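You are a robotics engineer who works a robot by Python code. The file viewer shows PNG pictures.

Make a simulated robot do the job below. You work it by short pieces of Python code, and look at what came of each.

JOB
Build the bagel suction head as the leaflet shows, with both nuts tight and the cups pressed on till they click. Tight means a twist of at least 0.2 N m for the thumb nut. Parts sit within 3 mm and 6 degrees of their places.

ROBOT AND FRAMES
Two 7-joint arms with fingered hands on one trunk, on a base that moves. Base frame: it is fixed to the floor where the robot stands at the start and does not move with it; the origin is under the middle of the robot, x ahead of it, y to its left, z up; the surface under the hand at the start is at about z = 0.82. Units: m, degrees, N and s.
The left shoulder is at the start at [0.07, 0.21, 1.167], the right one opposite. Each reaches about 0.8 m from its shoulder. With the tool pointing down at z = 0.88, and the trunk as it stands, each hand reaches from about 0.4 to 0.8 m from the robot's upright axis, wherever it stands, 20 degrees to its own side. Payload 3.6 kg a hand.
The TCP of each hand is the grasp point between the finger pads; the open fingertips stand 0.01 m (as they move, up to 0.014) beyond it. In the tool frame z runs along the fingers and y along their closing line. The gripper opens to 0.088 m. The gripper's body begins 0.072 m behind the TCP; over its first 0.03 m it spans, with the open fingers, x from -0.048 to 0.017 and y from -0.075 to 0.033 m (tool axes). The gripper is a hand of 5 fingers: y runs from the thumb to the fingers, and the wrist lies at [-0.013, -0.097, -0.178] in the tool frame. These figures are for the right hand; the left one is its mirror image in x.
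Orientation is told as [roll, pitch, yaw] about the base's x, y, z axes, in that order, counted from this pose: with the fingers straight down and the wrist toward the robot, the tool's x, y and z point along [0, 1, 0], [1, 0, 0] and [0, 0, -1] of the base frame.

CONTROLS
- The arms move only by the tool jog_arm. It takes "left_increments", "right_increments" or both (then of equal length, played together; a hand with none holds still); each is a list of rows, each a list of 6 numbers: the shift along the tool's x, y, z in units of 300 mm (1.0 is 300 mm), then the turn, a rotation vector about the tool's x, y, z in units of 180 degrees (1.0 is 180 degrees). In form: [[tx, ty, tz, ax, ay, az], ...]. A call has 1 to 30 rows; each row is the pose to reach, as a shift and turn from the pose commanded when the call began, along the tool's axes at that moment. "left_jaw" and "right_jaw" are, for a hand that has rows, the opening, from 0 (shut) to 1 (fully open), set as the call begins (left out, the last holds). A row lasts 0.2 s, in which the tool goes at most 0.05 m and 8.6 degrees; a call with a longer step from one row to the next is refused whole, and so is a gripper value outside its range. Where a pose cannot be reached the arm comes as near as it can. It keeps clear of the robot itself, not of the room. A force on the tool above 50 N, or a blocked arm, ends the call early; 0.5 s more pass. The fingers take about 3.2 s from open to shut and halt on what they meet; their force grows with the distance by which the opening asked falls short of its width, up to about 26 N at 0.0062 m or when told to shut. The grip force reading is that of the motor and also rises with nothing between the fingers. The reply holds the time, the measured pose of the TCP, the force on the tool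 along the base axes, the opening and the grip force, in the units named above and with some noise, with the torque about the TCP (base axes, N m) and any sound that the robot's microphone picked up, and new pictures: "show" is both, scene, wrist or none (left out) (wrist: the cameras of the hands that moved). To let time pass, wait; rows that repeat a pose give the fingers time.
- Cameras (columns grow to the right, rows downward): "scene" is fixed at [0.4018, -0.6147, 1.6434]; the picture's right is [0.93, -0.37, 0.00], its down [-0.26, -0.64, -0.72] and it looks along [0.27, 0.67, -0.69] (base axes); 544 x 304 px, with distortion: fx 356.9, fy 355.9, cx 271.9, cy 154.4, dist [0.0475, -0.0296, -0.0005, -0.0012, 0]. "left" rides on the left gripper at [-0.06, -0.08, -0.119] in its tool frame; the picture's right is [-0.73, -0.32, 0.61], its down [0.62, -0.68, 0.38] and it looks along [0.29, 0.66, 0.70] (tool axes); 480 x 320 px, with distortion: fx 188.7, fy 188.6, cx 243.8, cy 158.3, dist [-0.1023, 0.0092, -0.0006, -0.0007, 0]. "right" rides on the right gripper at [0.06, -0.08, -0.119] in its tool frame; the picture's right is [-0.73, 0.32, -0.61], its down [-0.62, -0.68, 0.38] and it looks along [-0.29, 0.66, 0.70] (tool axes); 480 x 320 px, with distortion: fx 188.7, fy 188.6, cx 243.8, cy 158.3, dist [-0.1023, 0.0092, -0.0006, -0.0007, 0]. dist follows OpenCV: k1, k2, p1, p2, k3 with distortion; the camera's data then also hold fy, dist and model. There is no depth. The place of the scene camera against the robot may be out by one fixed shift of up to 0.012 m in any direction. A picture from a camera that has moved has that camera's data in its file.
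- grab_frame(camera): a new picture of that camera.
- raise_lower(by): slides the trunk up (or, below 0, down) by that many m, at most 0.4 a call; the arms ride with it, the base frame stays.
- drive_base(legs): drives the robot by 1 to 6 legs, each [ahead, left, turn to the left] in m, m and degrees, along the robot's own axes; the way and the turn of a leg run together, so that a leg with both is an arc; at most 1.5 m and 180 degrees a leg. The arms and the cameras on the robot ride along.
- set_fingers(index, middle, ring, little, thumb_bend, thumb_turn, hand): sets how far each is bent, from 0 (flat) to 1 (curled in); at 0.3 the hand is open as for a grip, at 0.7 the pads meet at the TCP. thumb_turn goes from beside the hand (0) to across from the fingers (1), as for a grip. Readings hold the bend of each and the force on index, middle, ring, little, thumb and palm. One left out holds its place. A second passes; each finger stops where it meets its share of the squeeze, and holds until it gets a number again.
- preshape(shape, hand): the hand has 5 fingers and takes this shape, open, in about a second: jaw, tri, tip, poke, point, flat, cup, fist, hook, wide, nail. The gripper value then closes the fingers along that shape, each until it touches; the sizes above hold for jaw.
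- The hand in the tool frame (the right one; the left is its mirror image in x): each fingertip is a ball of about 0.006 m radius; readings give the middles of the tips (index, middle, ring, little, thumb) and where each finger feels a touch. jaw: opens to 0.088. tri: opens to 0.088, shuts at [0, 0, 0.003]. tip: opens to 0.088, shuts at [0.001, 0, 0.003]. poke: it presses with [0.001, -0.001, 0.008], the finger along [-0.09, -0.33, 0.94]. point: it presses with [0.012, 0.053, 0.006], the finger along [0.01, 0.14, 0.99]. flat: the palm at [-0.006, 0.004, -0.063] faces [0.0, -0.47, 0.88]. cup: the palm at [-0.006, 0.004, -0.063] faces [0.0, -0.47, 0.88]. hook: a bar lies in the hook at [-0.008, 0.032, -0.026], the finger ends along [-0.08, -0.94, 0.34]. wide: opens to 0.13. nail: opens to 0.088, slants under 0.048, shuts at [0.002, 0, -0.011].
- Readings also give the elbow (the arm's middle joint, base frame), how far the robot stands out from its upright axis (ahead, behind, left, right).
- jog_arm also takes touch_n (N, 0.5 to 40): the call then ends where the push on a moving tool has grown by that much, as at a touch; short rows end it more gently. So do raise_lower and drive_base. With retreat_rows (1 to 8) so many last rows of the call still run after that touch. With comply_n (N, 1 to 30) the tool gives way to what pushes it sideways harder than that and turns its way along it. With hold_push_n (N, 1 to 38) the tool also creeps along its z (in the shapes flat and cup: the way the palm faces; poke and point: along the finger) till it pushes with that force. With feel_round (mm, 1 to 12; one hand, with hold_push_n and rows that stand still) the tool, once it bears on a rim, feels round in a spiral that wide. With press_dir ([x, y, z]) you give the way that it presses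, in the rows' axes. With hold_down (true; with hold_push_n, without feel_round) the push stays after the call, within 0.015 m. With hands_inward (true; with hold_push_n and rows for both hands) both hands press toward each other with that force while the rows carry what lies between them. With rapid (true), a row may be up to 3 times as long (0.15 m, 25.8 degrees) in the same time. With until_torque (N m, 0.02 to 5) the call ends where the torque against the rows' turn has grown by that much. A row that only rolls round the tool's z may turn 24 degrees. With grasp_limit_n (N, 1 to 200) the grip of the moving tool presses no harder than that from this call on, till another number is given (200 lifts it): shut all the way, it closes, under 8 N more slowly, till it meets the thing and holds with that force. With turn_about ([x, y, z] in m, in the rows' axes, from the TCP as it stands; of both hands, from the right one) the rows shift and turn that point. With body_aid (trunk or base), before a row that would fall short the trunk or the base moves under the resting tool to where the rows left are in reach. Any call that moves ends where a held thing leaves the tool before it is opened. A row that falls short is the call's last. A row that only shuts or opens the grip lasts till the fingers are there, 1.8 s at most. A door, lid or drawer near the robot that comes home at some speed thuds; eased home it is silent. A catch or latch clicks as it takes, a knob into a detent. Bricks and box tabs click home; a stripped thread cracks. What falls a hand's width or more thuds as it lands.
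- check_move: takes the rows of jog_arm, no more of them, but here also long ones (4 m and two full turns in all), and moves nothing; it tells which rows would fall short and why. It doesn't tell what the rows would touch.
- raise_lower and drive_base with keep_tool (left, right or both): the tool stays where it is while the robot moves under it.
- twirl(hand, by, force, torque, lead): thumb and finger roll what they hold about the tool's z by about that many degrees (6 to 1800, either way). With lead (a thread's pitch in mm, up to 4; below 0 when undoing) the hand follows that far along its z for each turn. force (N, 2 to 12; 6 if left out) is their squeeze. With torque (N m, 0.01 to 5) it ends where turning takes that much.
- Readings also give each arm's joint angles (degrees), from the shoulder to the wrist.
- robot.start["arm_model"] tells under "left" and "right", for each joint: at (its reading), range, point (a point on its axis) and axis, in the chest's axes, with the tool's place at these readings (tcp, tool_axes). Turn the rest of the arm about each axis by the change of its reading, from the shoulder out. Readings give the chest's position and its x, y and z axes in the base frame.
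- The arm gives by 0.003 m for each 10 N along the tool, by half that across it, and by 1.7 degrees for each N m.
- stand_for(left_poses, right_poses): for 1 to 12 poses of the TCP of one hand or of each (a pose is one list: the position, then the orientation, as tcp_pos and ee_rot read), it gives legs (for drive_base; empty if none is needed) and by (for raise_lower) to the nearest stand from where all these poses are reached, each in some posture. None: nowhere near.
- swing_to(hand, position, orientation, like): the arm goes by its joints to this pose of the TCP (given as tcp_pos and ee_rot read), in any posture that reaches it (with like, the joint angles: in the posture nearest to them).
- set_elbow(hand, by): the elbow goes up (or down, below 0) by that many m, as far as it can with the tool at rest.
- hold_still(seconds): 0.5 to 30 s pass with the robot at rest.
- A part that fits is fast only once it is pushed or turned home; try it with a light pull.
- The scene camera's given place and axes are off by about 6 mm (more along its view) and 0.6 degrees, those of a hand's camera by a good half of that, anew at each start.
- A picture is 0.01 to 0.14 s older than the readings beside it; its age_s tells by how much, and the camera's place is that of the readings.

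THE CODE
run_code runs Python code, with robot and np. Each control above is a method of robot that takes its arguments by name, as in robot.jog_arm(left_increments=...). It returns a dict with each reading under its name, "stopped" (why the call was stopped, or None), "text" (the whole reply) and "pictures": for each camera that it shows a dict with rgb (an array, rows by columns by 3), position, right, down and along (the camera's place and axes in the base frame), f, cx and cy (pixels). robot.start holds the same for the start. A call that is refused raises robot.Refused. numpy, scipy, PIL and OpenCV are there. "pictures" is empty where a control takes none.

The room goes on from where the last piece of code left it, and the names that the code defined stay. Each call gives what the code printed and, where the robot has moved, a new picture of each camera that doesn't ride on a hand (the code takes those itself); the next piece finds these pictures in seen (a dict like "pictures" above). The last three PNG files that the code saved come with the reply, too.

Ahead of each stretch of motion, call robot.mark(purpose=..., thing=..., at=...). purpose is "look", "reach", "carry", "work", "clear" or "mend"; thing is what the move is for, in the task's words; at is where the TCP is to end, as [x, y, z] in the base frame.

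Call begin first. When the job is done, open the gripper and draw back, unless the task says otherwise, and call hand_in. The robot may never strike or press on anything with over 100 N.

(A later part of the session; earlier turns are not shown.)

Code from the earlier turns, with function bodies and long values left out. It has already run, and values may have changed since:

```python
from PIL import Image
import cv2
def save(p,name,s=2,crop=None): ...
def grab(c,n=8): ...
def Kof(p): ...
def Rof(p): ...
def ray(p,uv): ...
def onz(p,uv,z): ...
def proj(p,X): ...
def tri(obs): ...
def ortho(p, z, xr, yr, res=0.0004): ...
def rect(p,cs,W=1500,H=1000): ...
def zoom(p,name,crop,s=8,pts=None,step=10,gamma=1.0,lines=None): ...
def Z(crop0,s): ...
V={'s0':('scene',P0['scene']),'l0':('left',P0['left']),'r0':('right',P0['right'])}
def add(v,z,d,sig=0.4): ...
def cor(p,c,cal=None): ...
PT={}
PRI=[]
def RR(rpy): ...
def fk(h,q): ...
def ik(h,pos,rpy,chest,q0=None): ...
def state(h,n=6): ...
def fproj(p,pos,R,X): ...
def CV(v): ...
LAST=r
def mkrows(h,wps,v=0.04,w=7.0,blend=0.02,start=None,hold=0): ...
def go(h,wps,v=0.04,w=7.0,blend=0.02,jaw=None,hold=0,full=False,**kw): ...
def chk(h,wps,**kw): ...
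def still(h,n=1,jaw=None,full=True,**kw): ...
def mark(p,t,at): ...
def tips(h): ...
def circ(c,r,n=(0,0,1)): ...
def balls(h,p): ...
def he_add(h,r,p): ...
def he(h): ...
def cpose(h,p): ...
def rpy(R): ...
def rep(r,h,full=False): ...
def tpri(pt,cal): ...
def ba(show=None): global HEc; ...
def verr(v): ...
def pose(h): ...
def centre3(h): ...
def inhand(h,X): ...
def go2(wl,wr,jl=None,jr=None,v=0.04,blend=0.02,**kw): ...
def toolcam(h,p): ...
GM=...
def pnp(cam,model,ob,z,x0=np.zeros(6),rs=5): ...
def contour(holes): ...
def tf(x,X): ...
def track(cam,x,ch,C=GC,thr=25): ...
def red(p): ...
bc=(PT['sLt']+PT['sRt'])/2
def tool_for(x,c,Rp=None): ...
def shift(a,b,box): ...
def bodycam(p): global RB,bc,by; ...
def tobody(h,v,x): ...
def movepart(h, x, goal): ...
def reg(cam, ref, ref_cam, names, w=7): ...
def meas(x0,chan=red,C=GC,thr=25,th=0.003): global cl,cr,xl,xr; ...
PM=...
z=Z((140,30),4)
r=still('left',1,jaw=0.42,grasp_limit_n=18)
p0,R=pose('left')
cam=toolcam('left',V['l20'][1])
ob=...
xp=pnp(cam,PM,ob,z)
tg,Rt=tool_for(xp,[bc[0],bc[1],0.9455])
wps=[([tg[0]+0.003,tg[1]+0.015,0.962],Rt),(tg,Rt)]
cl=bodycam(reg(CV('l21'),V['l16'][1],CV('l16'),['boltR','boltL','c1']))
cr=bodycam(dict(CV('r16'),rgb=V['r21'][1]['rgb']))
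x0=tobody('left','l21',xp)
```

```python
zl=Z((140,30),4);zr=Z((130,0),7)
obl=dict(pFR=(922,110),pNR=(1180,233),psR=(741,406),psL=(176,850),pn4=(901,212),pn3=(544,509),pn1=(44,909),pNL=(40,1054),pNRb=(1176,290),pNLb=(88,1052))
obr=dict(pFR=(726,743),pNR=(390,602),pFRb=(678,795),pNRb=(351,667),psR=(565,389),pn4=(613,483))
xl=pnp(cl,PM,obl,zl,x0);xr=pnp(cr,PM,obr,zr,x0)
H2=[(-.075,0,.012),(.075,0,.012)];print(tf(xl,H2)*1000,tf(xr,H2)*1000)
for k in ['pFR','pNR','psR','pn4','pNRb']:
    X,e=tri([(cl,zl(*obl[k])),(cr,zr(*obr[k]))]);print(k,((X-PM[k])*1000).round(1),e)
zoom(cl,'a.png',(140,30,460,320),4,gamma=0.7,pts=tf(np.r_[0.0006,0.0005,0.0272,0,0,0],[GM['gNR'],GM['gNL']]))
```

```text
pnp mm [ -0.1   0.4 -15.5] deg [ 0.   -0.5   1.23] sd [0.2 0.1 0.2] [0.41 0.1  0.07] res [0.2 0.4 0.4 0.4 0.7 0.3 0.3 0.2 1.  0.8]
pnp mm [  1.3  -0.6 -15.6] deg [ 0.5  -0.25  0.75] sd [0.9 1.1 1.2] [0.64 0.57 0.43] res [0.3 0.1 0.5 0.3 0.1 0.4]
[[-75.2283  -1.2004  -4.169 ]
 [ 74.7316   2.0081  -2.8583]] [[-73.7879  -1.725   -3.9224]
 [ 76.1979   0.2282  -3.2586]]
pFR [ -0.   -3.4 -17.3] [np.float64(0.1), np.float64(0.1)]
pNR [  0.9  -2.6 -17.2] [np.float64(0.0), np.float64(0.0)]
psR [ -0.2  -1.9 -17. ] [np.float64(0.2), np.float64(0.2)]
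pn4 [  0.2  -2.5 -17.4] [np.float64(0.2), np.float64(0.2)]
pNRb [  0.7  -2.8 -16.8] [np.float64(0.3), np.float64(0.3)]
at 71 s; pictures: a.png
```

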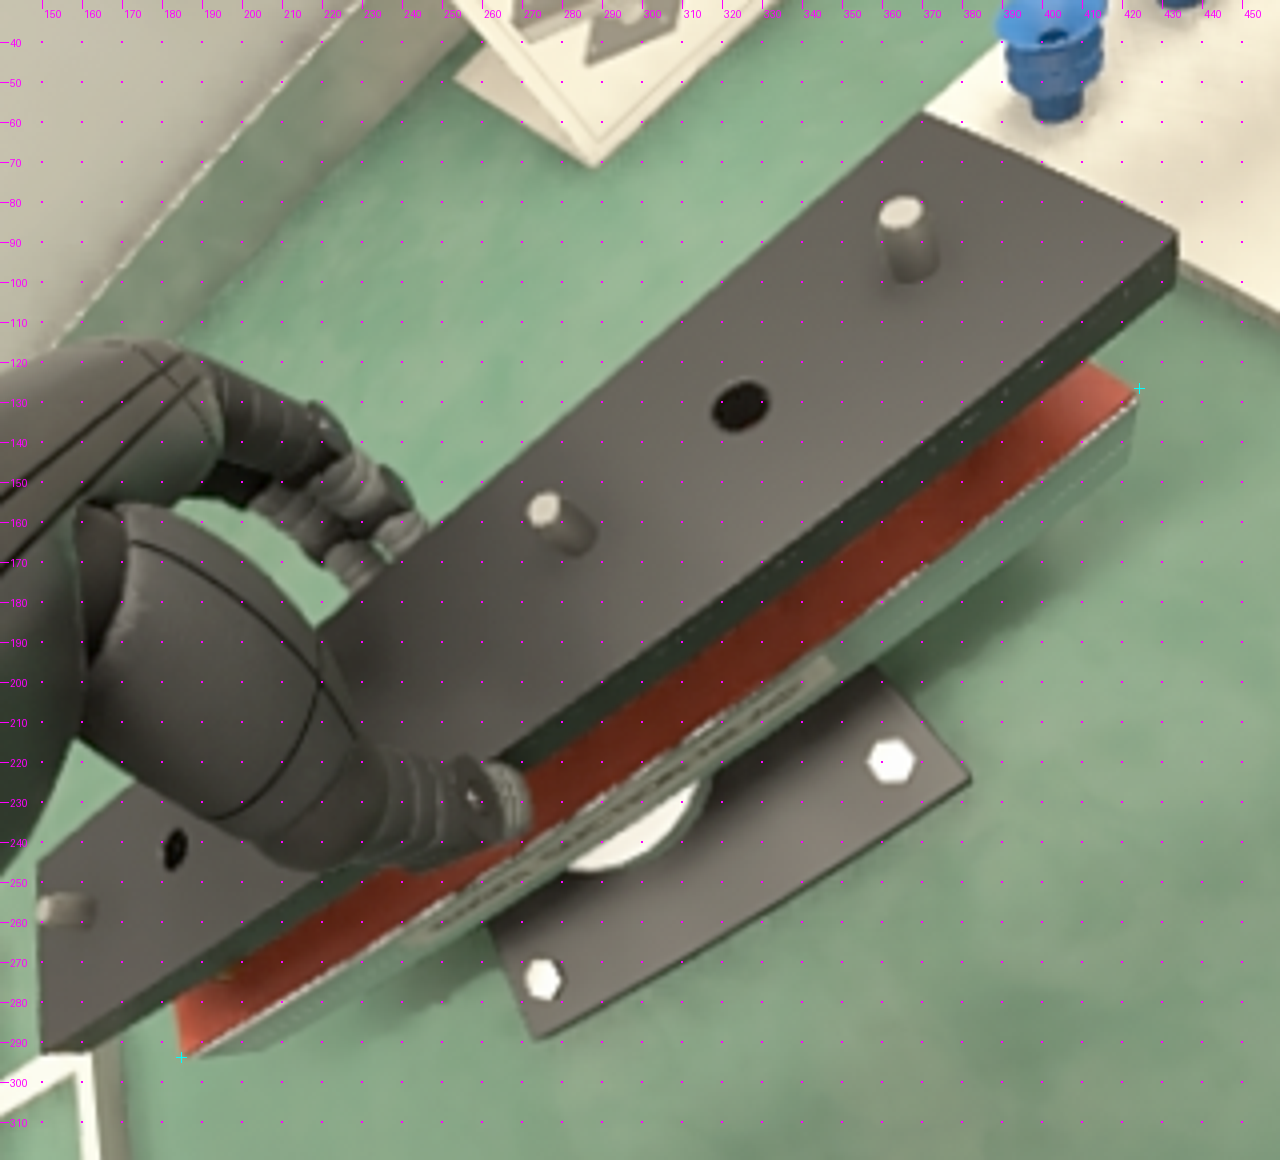

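```python
def patch(A,B,a,b,w=7):
    g=lambda p:cv2.cvtColor(p['rgb'],cv2.COLOR_RGB2GRAY).astype(np.float32)
    T=cv2.getRectSubPix(g(A),(2*w+1,2*w+1),tuple(map(float,a)));S=cv2.getRectSubPix(g(B),(2*w+13,2*w+13),tuple(map(float,b)))
    m=cv2.matchTemplate(S,T,cv2.TM_CCOEFF_NORMED);j,i=np.unravel_index(m.argmax(),m.shape)
    W=np.float32([[1,0,b[0]-w+i-6],[0,1,b[1]-w+j-6]])
    try: cc,W=cv2.findTransformECC(T,g(B),W,cv2.MOTION_TRANSLATION,(3,60,1e-5),None,3)
    except Exception: return None
    return tuple(W[:,2]+w) if cc>0.85 else None
REF=(cl,cr,obl,obr)
def measp(x0):
    global cl,cr
    pl=grab('left');pr=grab('right')
    cl=bodycam(reg(cor(pl,'left'),V['l16'][1],CV('l16'),['boltR','boltL','c1']));cr=bodycam(dict(CV('r16'),rgb=pr['rgb']))
    out=[]
    for c,ref,ob,z in ((cl,REF[0],REF[2],zl),(cr,REF[1],REF[3],zr)):
        o={k:patch(ref,c,z(*ob[k]),proj(c,tf(x0,PM[k])),6 if k[:2] in('pF','pN') else 8) for k in ob};o={k:v for k,v in o.items() if v}
        print(list(o))
        if len(o)>2: x=pnp(c,PM,o,lambda a,b:(a,b),x0);print((tf(x,H2)*1000).round(1).tolist());out.append(x)
    zoom(cl,'a.png',(140,30,460,320),4,gamma=0.7);zoom(cr,'b.png',(130,0,260,150),7,gamma=0.7)
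    return 0.8*out[0]+0.2*out[-1]
xm=0.8*xl+0.2*xr
tg,Rt=movepart('left',xm,[0,0,-0.015])
go('left',[(tg,Rt)],v=0.006)
xm=measp(np.r_[0,0,-.015,0,0,0])
e=tf(xm,H2)[:,:2]-np.array(H2)[:,:2];print(e*1000)
if np.linalg.norm(e,axis=1).max()<0.0012:
    xm[3:5]=0;xm[5]*=0.6;xm[:2]*=0.6
    tg,Rt=movepart('left',xm,[0,0,-0.0135]);tg2=tg-[0,0,0.017]
    mark('carry','plate',[tg[0],tg[1],0.909])
    go('left',[(tg,Rt),(tg2,None)],v=0.003,blend=0.0005,touch_n=6,full=True)
    xm=measp(np.r_[0,0,0.9272-0.0026-pose('left')[0][2],0,0,0])
```

```text
t 71.9 stopped None tcp_pos=[0.61, 0.1667, 0.9397] ee_rot=[-0.1, -1.3, -4.2] force=[0.5, -0.6, -2.6] torque=[0.0, 0.04, -0.01] gripper_width=0.0408 gripper_force=15.4
   > left_touch: [[-0.0078, 0.0236, 0.0027], [0.0068, 0.0236, 0.0028], -, -, [0.0003, -0.0277, 0.0037]]
   > left joints allow a turn about the tool's z of: [120.0, -70.0]
   cam-derived [0.6102 0.1665 0.9401] [-0.13 -1.19 -4.31]
reg 3 [-0.4 -0.4  0. ] [ 0.1  0.  -0.  -0.   0.   0. ]
['pFR', 'pNR', 'psR', 'psL', 'pn4', 'pn3', 'pn1', 'pNL', 'pNRb', 'pNLb']
pnp mm [ -0.9   0.6 -15.4] deg [0.46 0.   0.41] sd [0.2 0.1 0.2] [0.41 0.1  0.07] res [0.6 0.7 0.4 0.6 0.5 0.2 0.8 1.2 0.8 2.2]
[[-75.9, -0.1, -3.4], [74.1, 1.0, -3.4]]
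['pFR', 'pNR', 'pFRb', 'pNRb', 'psR', 'pn4']
pnp mm [ -0.4   0.  -15.7] deg [0.54 0.06 0.46] sd [0.9 1.1 1.2] [0.65 0.57 0.43] res [0.4 0.7 0.2 0.8 0.2 0.2]
[[-75.4, -0.7, -3.6], [74.6, 0.5, -3.8]]
[[-0.8238 -0.1954]
 [-0.8278  0.8956]]
at 72 s; pictures: scene, a.png, b.png
```

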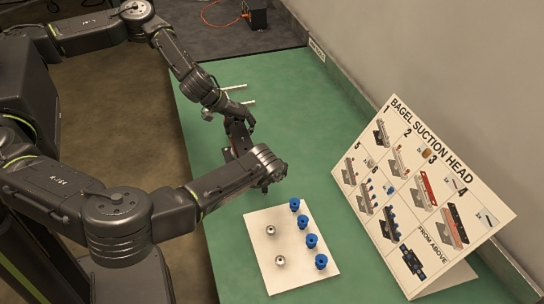

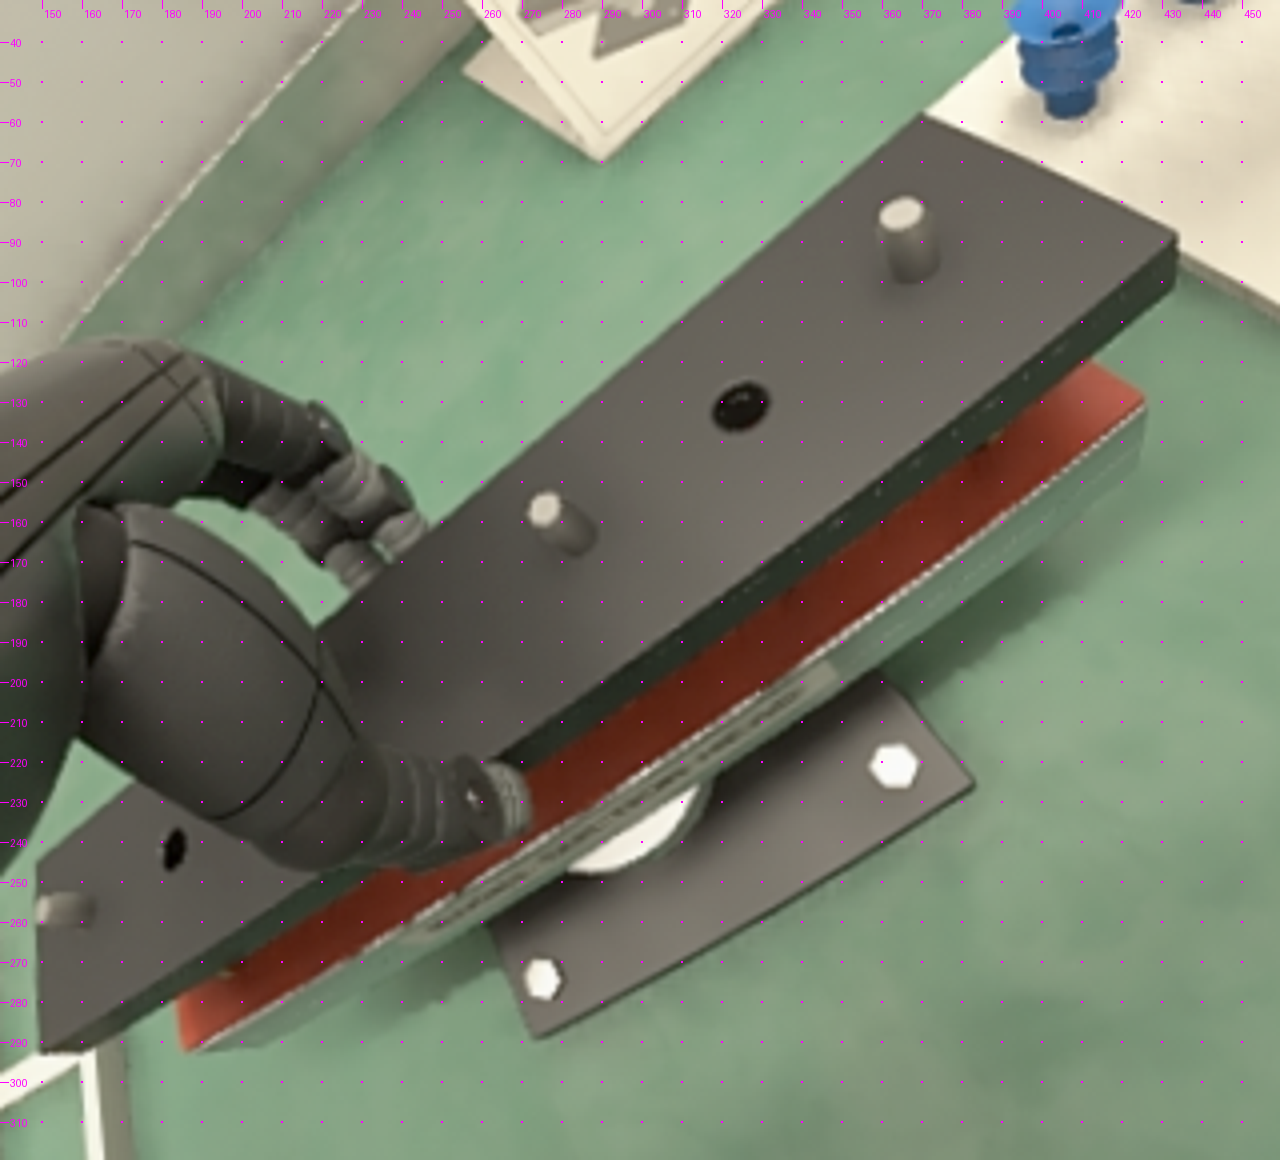

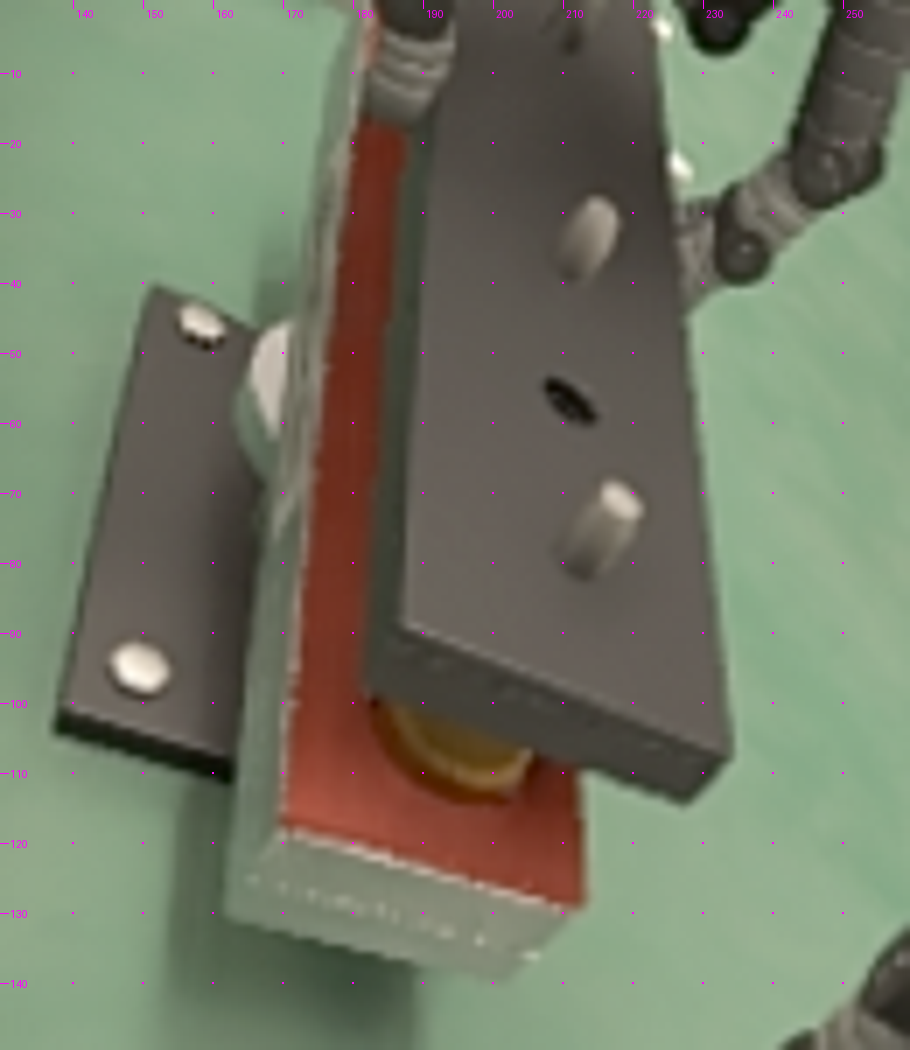

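```python
tg,Rt=movepart('left',xm,[0,0,-0.0143]);tg2=tg-[0,0,0.017]
mark('carry','plate',[tg[0],tg[1],0.909])
go('left',[(tg,Rt),(tg2,None)],v=0.003,w=0.5,blend=0.0005,touch_n=6,full=True)
xm=measp(np.r_[0,0,0.9272-0.0026-pose('left')[0][2],0,0,0])
```

```text
t 74.3 stopped None tcp_pos=[0.6097, 0.1674, 0.9211] ee_rot=[-0.1, -1.6, -3.7] force=[-0.1, -0.2, -1.8] torque=[0.0, 0.01, 0.01] gripper_width=0.0409 gripper_force=16.1 finger forces=[7.7, 8.7, 0.1, 0.0, 16.2, 0.0] bend=[0.51, 0.51, 1.0, 1.0, 0.52, 1.0] fingertips=[[-0.0067, 0.027, 0.0042], [0.0069, 0.0268, 0.003], [0.0215, -0.0046, -0.0549], [0.0304, -0.0044, -0.0599], [-0.0002, -0.0299, 0.0035]] joint angles=[93.6, 12.3, -106.9, 90.9, 52.7, -67.2, 88.0]
   > left_touch: [[-0.0072, 0.0228, 0.0035], [0.0069, 0.0231, 0.0034], -, -, [0.0, -0.0276, 0.0028]]
   > left joints allow a turn about the tool's z of: [120.0, -70.0]
   cam-derived [0.6097 0.1672 0.9213] [-0.17 -1.49 -3.69]
reg 3 [-0.3 -0.   0.4] [ 0.1  0.   0.2  0.2 -0.4 -0.1]
['pFR', 'pn4', 'pn3', 'pn1', 'pNRb', 'pNLb']
pnp mm [ 0.4 -0.7 -0.1] deg [-5.5   0.66 -0.02] sd [0.2 0.2 0.2] [0.46 0.12 0.09] res [3.3 1.4 1.5 3.2 2.  3.3]
[[-74.5, 0.5, 12.7], [75.5, 0.4, 11.0]]
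['pFR', 'pNR', 'pFRb', 'pn4']
pnp mm [ 1.2 -0.5  6.1] deg [-0.18 -0.69 -0.45] sd [1.8 3.7 3.7] [1.41 1.65 1.32] res [0.4 0.1 0.4 0.2]
[[-74.0, 0.1, 17.2], [76.0, -1.0, 19.0]]
at 74 s; pictures: scene, a.png, b.png
```

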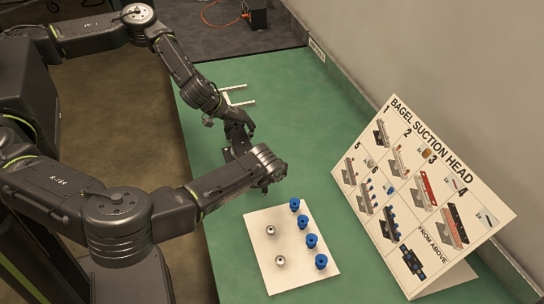

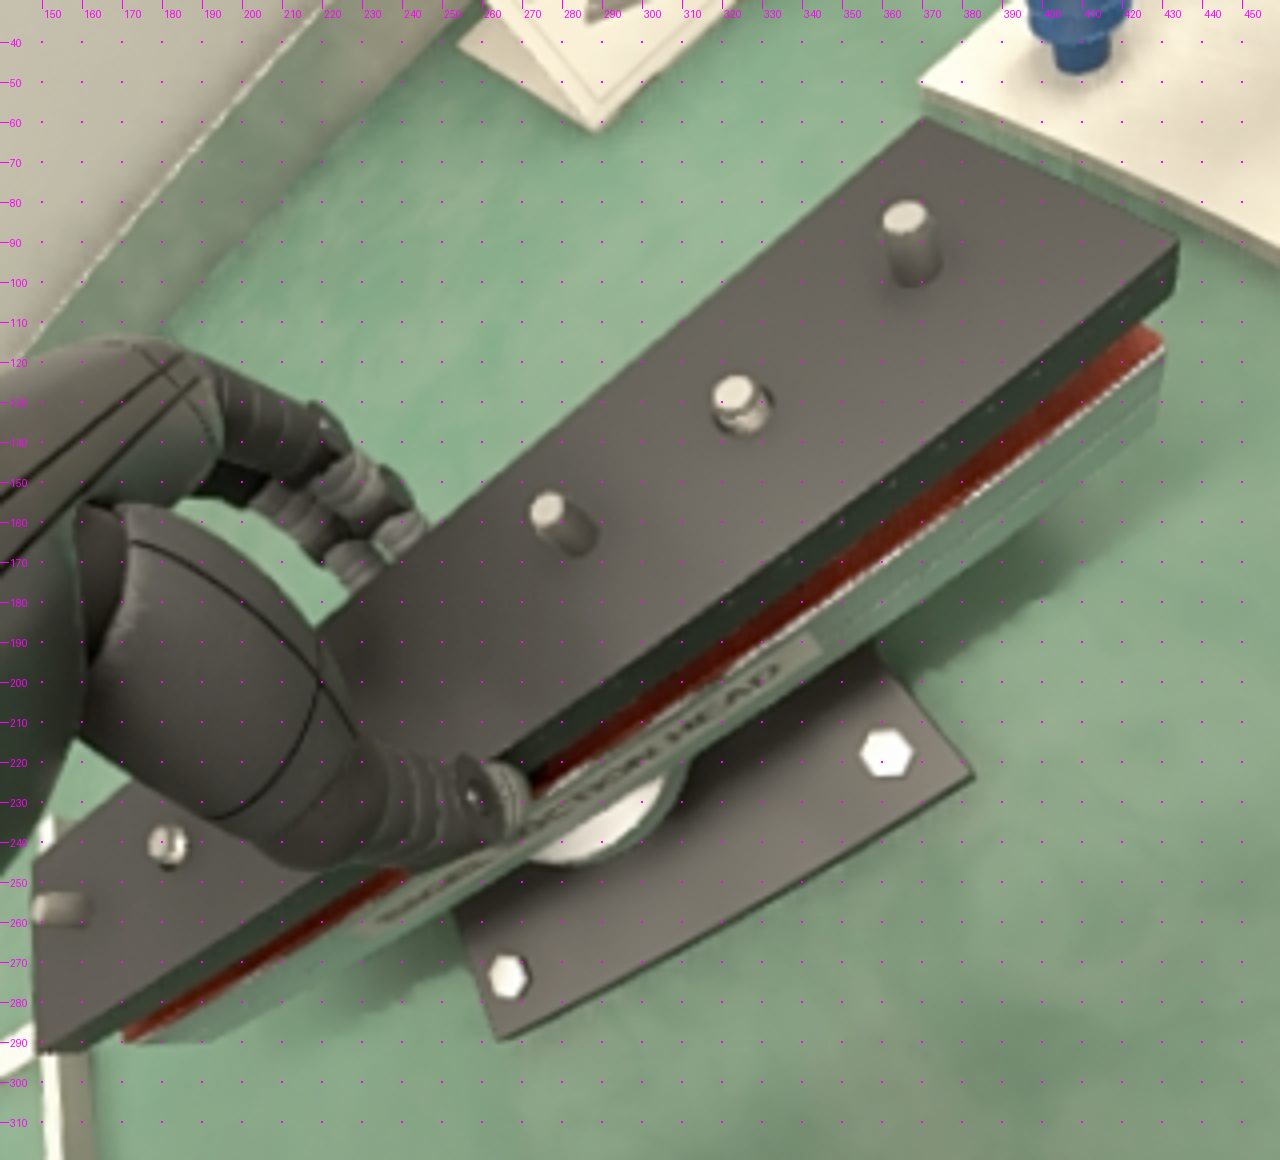

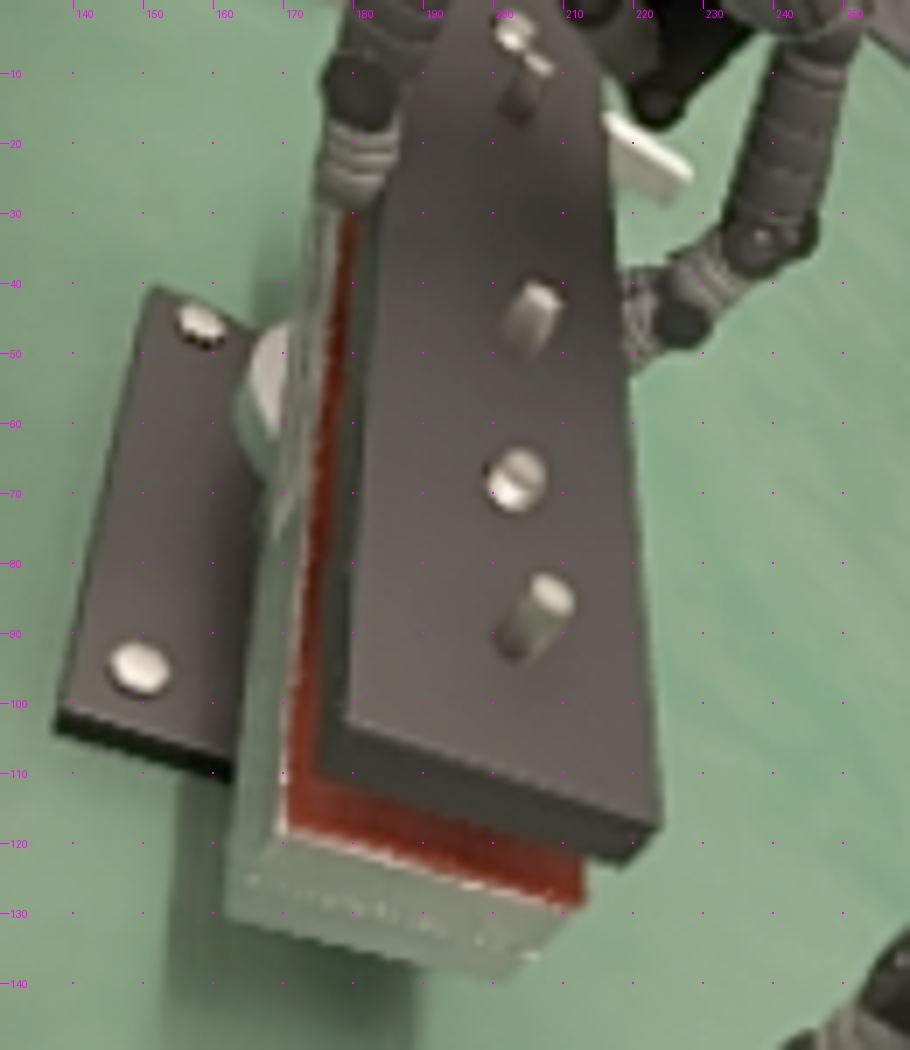

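```python
p0,_=pose('left')
go('left',[([p0[0],p0[1],0.9055],None)],v=0.004,touch_n=7,full=True,hold=1)
V['l22']=('left',grab('left'));V['r22']=('right',grab('right'))
zoom(CV('l22'),'a.png',(140,30,460,320),4,gamma=0.7);zoom(CV('r22'),'b.png',(130,0,260,150),7,gamma=0.7)
```

```text
t 76.0 stopped None tcp_pos=[0.6096, 0.1681, 0.9082] ee_rot=[-0.2, -1.6, -3.5] force=[1.8, 0.3, 3.3] torque=[0.02, 0.03, 0.01] gripper_width=0.0409 gripper_force=17.1 finger forces=[8.3, 9.1, 0.0, 0.0, 16.0, 0.1] bend=[0.51, 0.51, 1.0, 1.0, 0.52, 1.0] fingertips=[[-0.0067, 0.027, 0.0042], [0.0069, 0.0268, 0.003], [0.0215, -0.0046, -0.0549], [0.0304, -0.0044, -0.0599], [-0.0002, -0.0299, 0.0035]] joint angles=[92.0, 12.0, -107.4, 90.2, 51.1, -66.6, 88.6]
   > left_touch: [[-0.0067, 0.0242, 0.0028], [0.007, 0.0233, 0.0024], -, -, [0.0003, -0.0265, 0.002]]
   > left joints allow a turn about the tool's z of: [50.0, -70.0]
   cam-derived [0.6094 0.1683 0.9088] [-0.23 -1.56 -3.55]
at 76 s; pictures: scene, a.png, b.png
```

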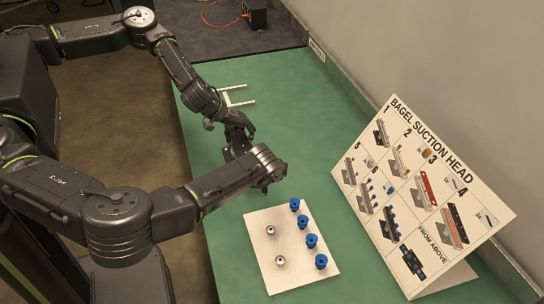

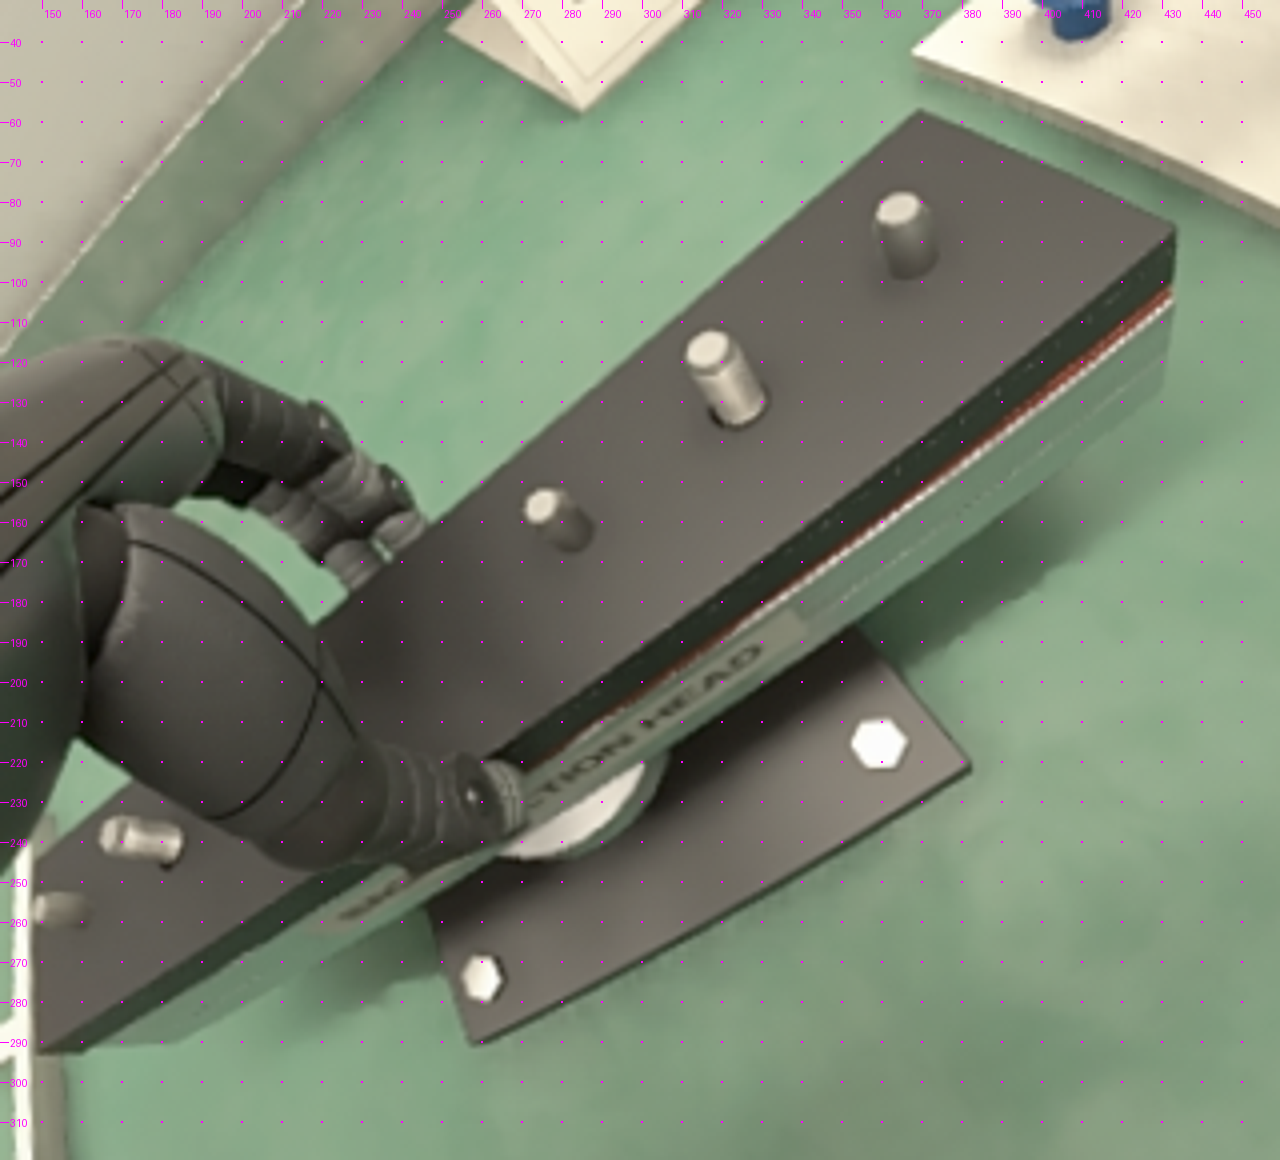

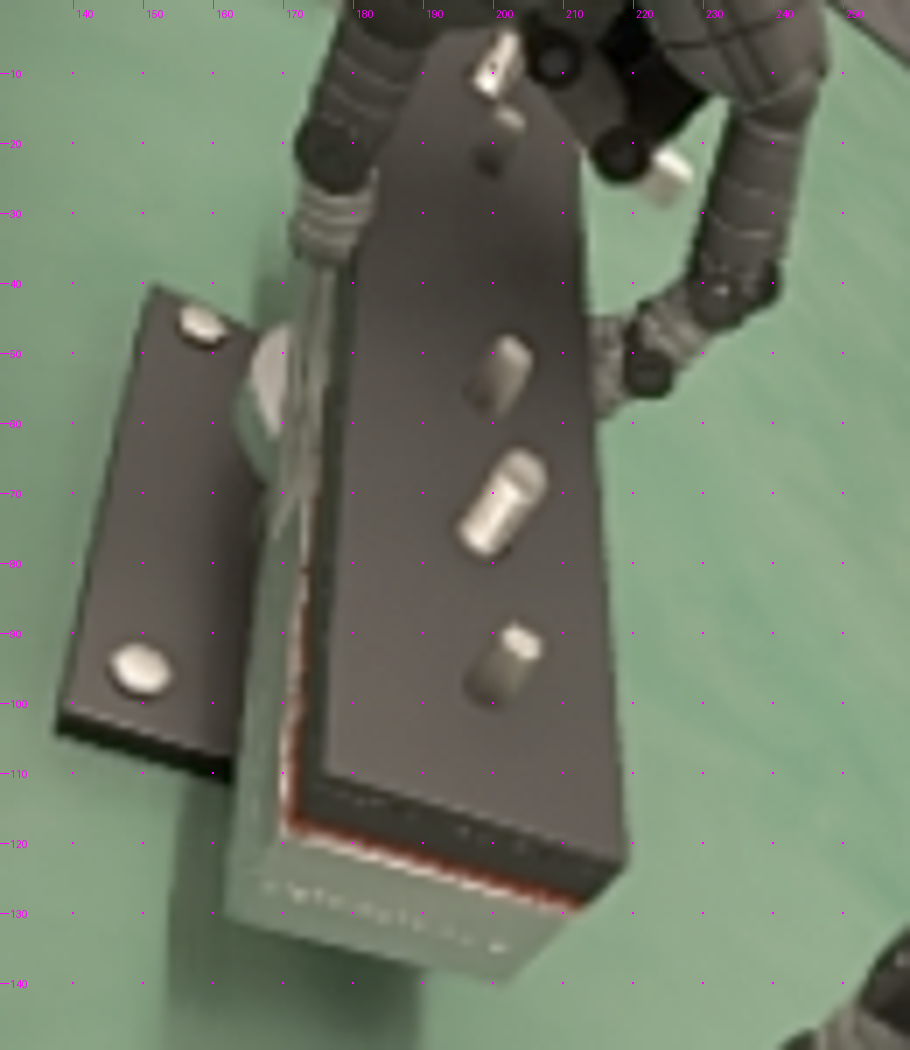

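```python
p0,_=pose('left')
wl=[([p0[0],p0[1],0.965],None),([0.70,0.42,0.955],[0,-20,-50])]
chk('left',wl)
print(ik('left',np.array(wl[1][0]),wl[1][1],np.array(LAST['chest position'])))
mark('clear','plate',wl[-1][0])
still('left',1,jaw=0.72,full=False)
V['l22']=('left',grab('left'));V['r22']=('right',grab('right'))
tg=[*PT['n1'][:2],0.872]
wr=[([*tg[:2],0.89],[0,0,35]),(tg,None)]
mark('reach','first thumb nut',tg)
rep(robot.preshape(shape='tip',hand='right'),'right',True)
go2(wl,wr,jr=0.48,blend=0.015)
V['l23']=('left',grab('left'));V['r23']=('right',grab('right'))
p=CV('r23');n=PT['n1']
zoom(p,'a.png',(170,140,290,260),8,lines=balls('right',p)+[circ(n,0.004),circ(n-[0,0,0.004],0.013),circ([*n[:2],PT['shFL'][2]],0.013)])
zoom(CV('l23'),'b.png',(160,0,480,240),4,pts=[PT['sLt'],PT['sRt']])
zoom(CV('l22'),'c.png',(140,30,460,320),4,gamma=0.7)
print(LAST['right_fingertips'])
```

```text
every row is in reach
left fingertips at the last pose, as now bent (base frame): [[0.711, 0.394, 0.959], [0.722, 0.404, 0.96], [0.701, 0.451, 1.004], [0.707, 0.458, 1.008], [0.682, 0.44, 0.94]]
(array([ 76.,  48., -81.,  70., 121., -39., -49.]), 0.0)
t 78.5 stopped None tcp_pos=[0.6102, 0.167, 0.909] ee_rot=[-0.3, -1.6, -3.6] force=[-0.6, 0.1, -0.3] torque=[0.01, 0.0, 0.03] gripper_width=0.0651 gripper_force=0.0
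   > left_mean force: [0.02, 0.47, 0.45]
   > left joints allow a turn about the tool's z of: [120.0, -70.0]
   cam-derived [0.6096 0.1669 0.909 ] [-0.16 -1.54 -3.75]
t 79.3 stopped None tcp_pos=[0.6159, -0.0504, 0.9348] ee_rot=[0.1, -0.4, 54.9] force=[-0.4, -0.6, -0.3] torque=[-0.03, 0.02, 0.03] gripper_width=0.0773 gripper_force=0.0 finger forces=[0.1, 0.1, 0.0, 0.0, 0.0, 0.0] bend=[0.32, 0.91, 0.95, 0.96, 0.34, 0.98] fingertips=[[0.0013, 0.0481, 0.002], [-0.0074, -0.0024, -0.0372], [-0.0212, -0.006, -0.0467], [-0.031, -0.0071, -0.0519], [0.0001, -0.0485, 0.0021]] joint angles=[98.1, 56.6, -111.5, 86.1, 118.9, -43.7, -39.1]
   cam-derived [ 0.616  -0.0504  0.9351] [ 0.08 -0.41 54.91]
t 82.9 stopped None tcp_pos=[0.5929, -0.1221, 0.8722] ee_rot=[-0.2, 0.2, 35.1] force=[-0.2, 0.2, -0.9] torque=[0.0, 0.02, -0.02] gripper_width=0.0415 gripper_force=0.0
   > left joints allow a turn about the tool's z of: [40.0, -10.0]
   > right joints allow a turn about the tool's z of: [0.0, -70.0]
t 82.9 stopped None tcp_pos=[0.6977, 0.4197, 0.9533] ee_rot=[0.2, -19.8, -49.8] force=[0.0, 0.0, -0.6] torque=[0.02, 0.01, -0.02] gripper_width=0.0652 gripper_force=0.0 finger forces=[0.0, 0.1, 0.0, 0.0, 0.0, 0.0] bend=[0.41, 0.41, 0.95, 0.96, 0.4, 0.99] fingertips=[[-0.0073, 0.0369, 0.0037], [0.0068, 0.0367, 0.0039], [0.0205, -0.0042, -0.0462], [0.0304, -0.0071, -0.0522], [-0.0004, -0.0388, 0.0032]] joint angles=[79.2, 48.9, -86.5, 71.8, 124.3, -36.2, -49.5]
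   > left joints allow a turn about the tool's z of: [40.0, -10.0]
   > right joints allow a turn about the tool's z of: [0.0, -70.0]
   cam-derived [0.6981 0.4197 0.9539] [  0.19 -19.77 -49.82]
[[0.0008, 0.0269, 0.0031], [-0.0075, -0.0029, -0.0398], [-0.0212, -0.006, -0.0467], [-0.031, -0.0071, -0.0519], [0.0, -0.0279, 0.0026]]
at 83 s; pictures: scene, a.png, b.png, c.png
```

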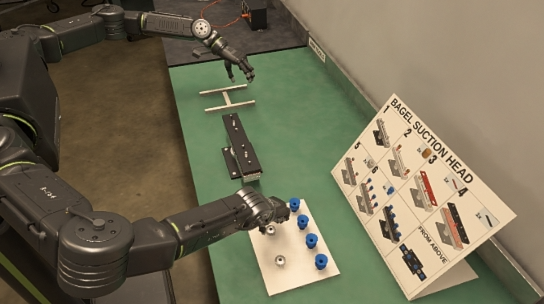

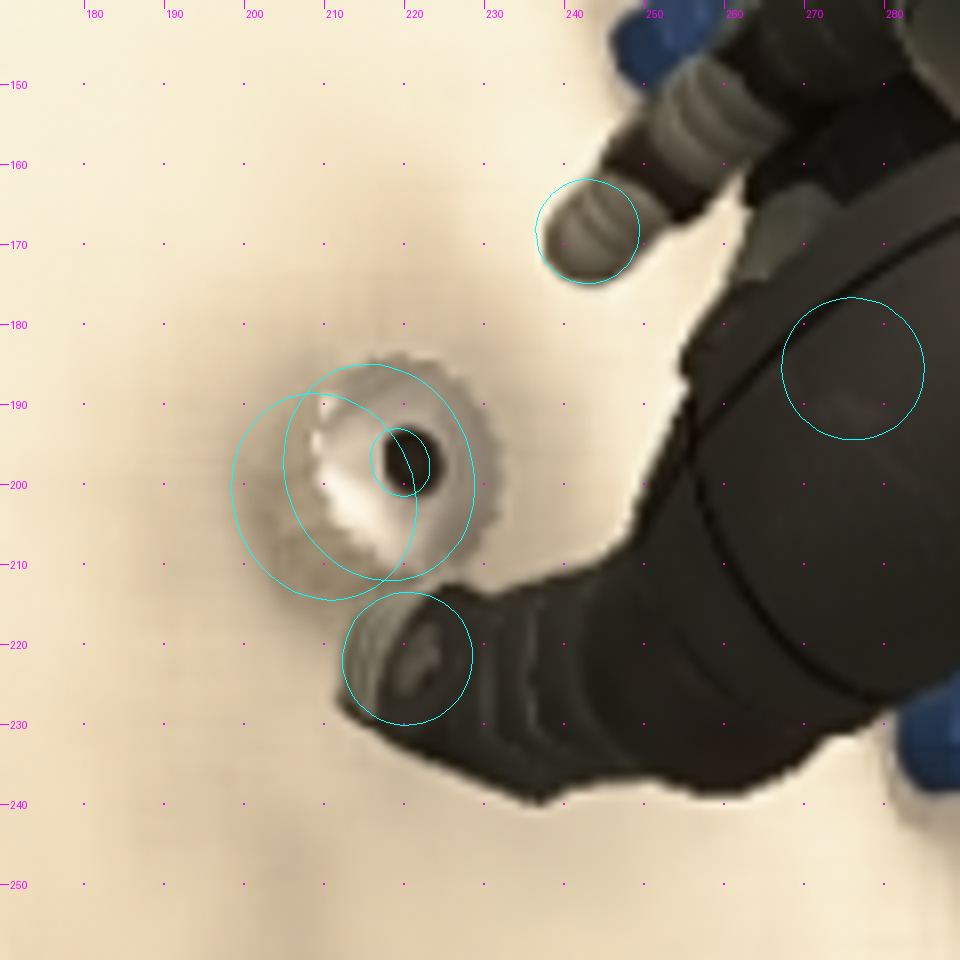

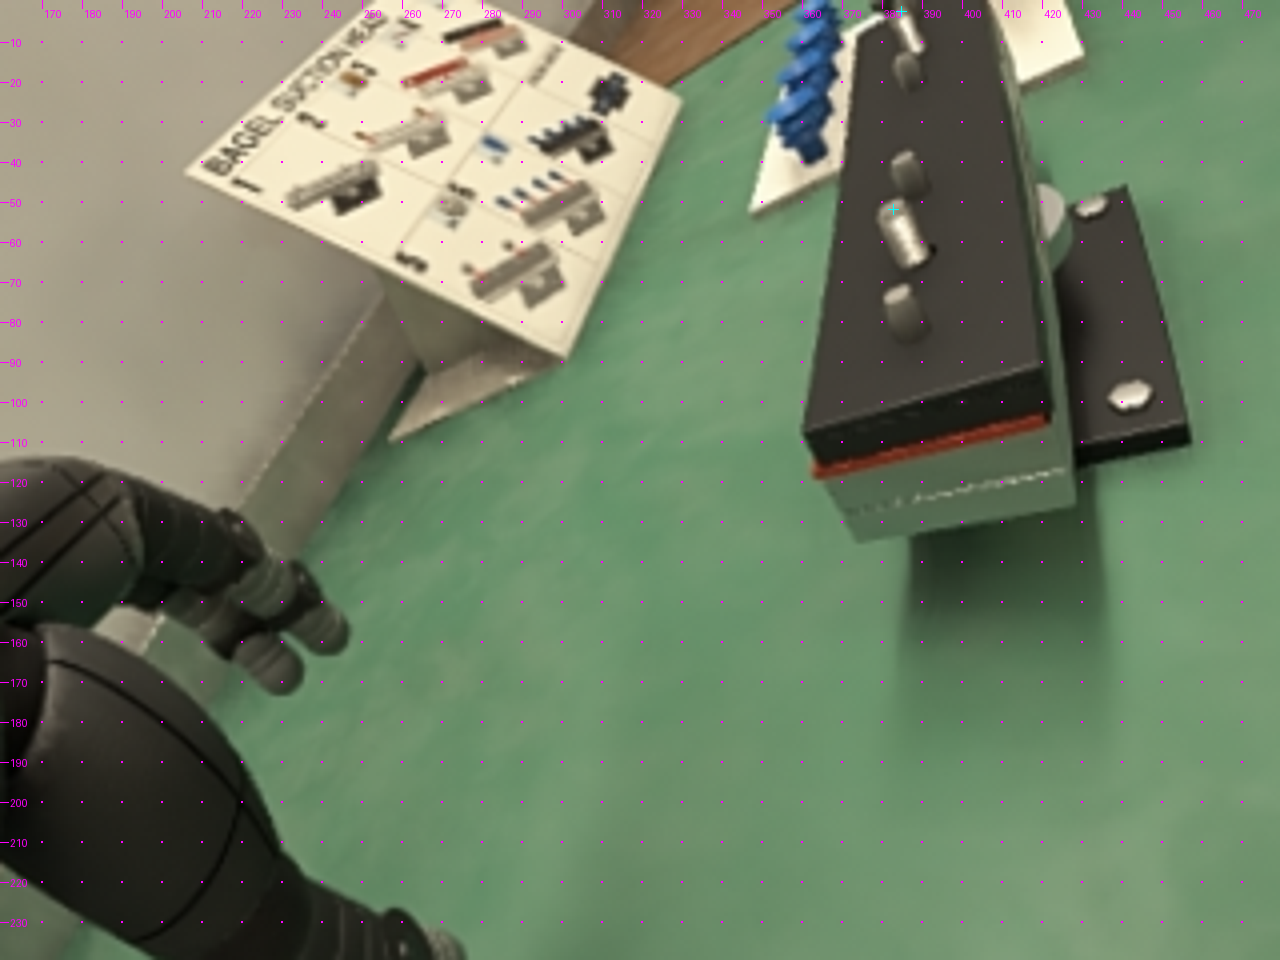

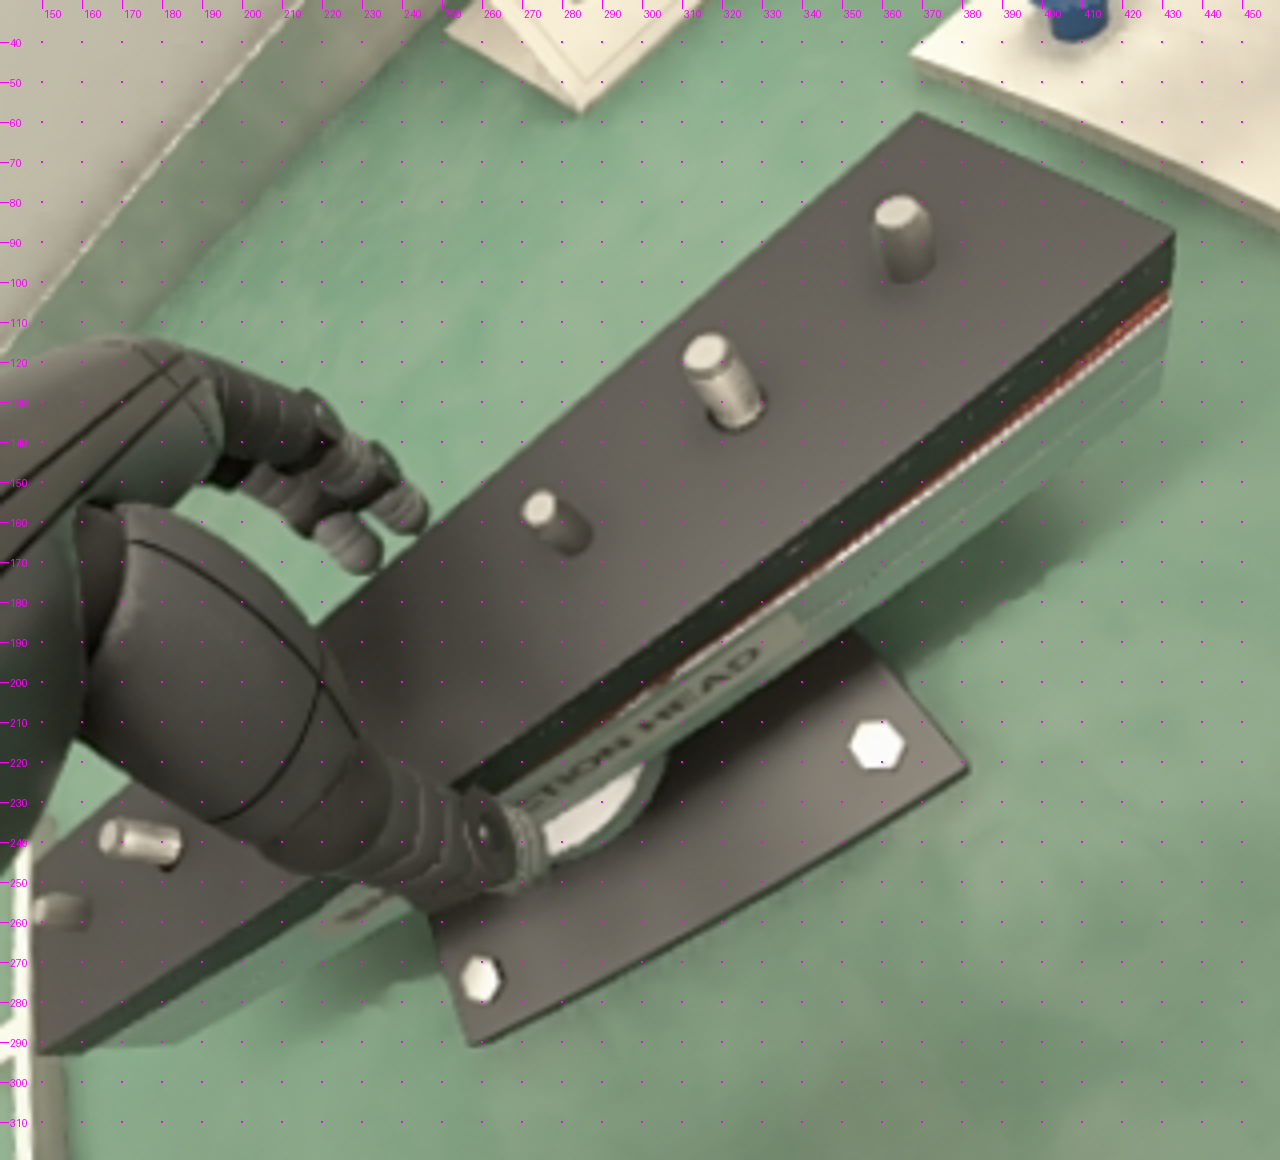

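```python
add('l22',Z((140,30),4),dict(q4=(897,212),q3=(539,508),q1=(41,912),sRT=(706,351),sLT=(111,839),boltR=(877,744),boltL=(481,979),tFR=(918,111),tNR=(1176,230)),0.5)
add('r16',Z((130,0),7),dict(q4=(521,642),q3=(514,350),sRT=(523,467),tNR=(323,771),tFR=(628,860)),0.5)
add('l23',Z((160,0),4),dict(boltL=(1130,395),boltR=(1090,206),sLT=(892,209),q1=(897,294),q2=(904,159),tFL=(803,429),tNL=(1041,361)),0.5)
add('r23',Z((170,140),8),dict(n1=(413,462)),0.5)
PRI.append(lambda p,c:np.r_[(p['sRT']-p['sRb'])[:2],(p['sLT']-p['sLb'])[:2],p['sLT'][2]-p['sRT'][2],p['q2']-(p['q1']*150+p['q4']*70)/220,p['q3']-(p['q1']*70+p['q4']*150)/220,p['q1'][2]-p['q4'][2],[p[k][2]-p['tNR'][2] for k in ['tFR','tFL','tNL']],np.linalg.norm(p['q1']-p['q4'])-.22,np.linalg.norm(p['sLT']-p['sRT'])-.15]/0.0002)
ba(['sLT','sRT','q1','q2','q3','q4','tNR','n1','n2','shFL','c1','c2','c3','c4','pkL'])
n=PT['n1'];zs=PT['shFL'][2]
L=[circ(n,0.004),circ(n-[0,0,0.001],0.013),circ([*n[:2],zs],0.013)]
a=zoom(CV('r3'),None,(168,138,220,192),10);b=zoom(CV('r3'),None,(168,138,220,192),10,lines=L)
c=zoom(CV('r9'),None,(270,200,322,254),10);d=zoom(CV('r9'),None,(270,200,322,254),10,lines=L)
Image.fromarray(np.vstack([np.hstack([a,b]),np.hstack([c,d])])).save('a.png')
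```

```text
cost 127.0 404
scene [1.3 9.5 5.9] [0.57 0.06 0.17] [3.6 3.2 2.8]
left [1.6 0.7 6.1] [-0.22  0.17  0.05] [0.6 0.5 0.7]
right [ 3.2  1.6 -0.8] [ 0.16 -0.29 -0.17] [0.5 0.4 0.6]
l18 [ 1.2 -1.1 -0.1] [-0.05 -0.04 -0.01]
l22 [ 0.4 -0.1  0.8] [ 0.02  0.02 -0.03]
l23 [ 0.1 -0.3  0.1] [-0.03 -0.02 -0.02]
r23 [-0.9  0.3 -0.2] [ 0.01  0.03 -0.  ]
c1 [ 0.6824 -0.0764  0.864 ] [0.5 0.4 0.7] []
c2 [ 0.6785 -0.1362  0.864 ] [0.5 0.5 0.7] []
c3 [ 0.6747 -0.196   0.864 ] [0.6 0.7 0.7] []
c4 [ 0.6708 -0.2556  0.864 ] [0.8 0.8 0.7] []
n1 [ 0.5949 -0.1219  0.8451] [0.5 0.4 0.8] []
n2 [ 0.5848 -0.2118  0.845 ] [0.6 0.7 0.8] []
pkL [0.6145 0.277  0.8955] [0.7 0.6 0.6] []
q1 [0.6138 0.2777 0.9229] [0.6 0.5 0.7] []
q2 [0.6098 0.2083 0.9229] [0.5 0.6 0.7] []
q3 [0.6055 0.128  0.9228] [0.5 0.5 0.7] []
q4 [0.6015 0.0581 0.9228] [0.5 0.5 0.7] []
sLT [0.6127 0.2424 0.9266] [0.5 0.4 0.7] []
sRT [0.6032 0.0928 0.9266] [0.4 0.4 0.7] []
shFL [ 0.7238 -0.0496  0.8274] [0.6 0.5 0.8] []
tFL [0.6425 0.2873 0.9068] [1.2 6.6 1.7] [('l23', 3.7)]
tFR [0.6268 0.0309 0.9072] [1.3 1.1 1.7] [('r16', 3.4)]
tNR [0.5768 0.0332 0.907 ] [0.8 1.2 1.7] [('r16', 3.1)]
at 83 s; pictures: a.png
```

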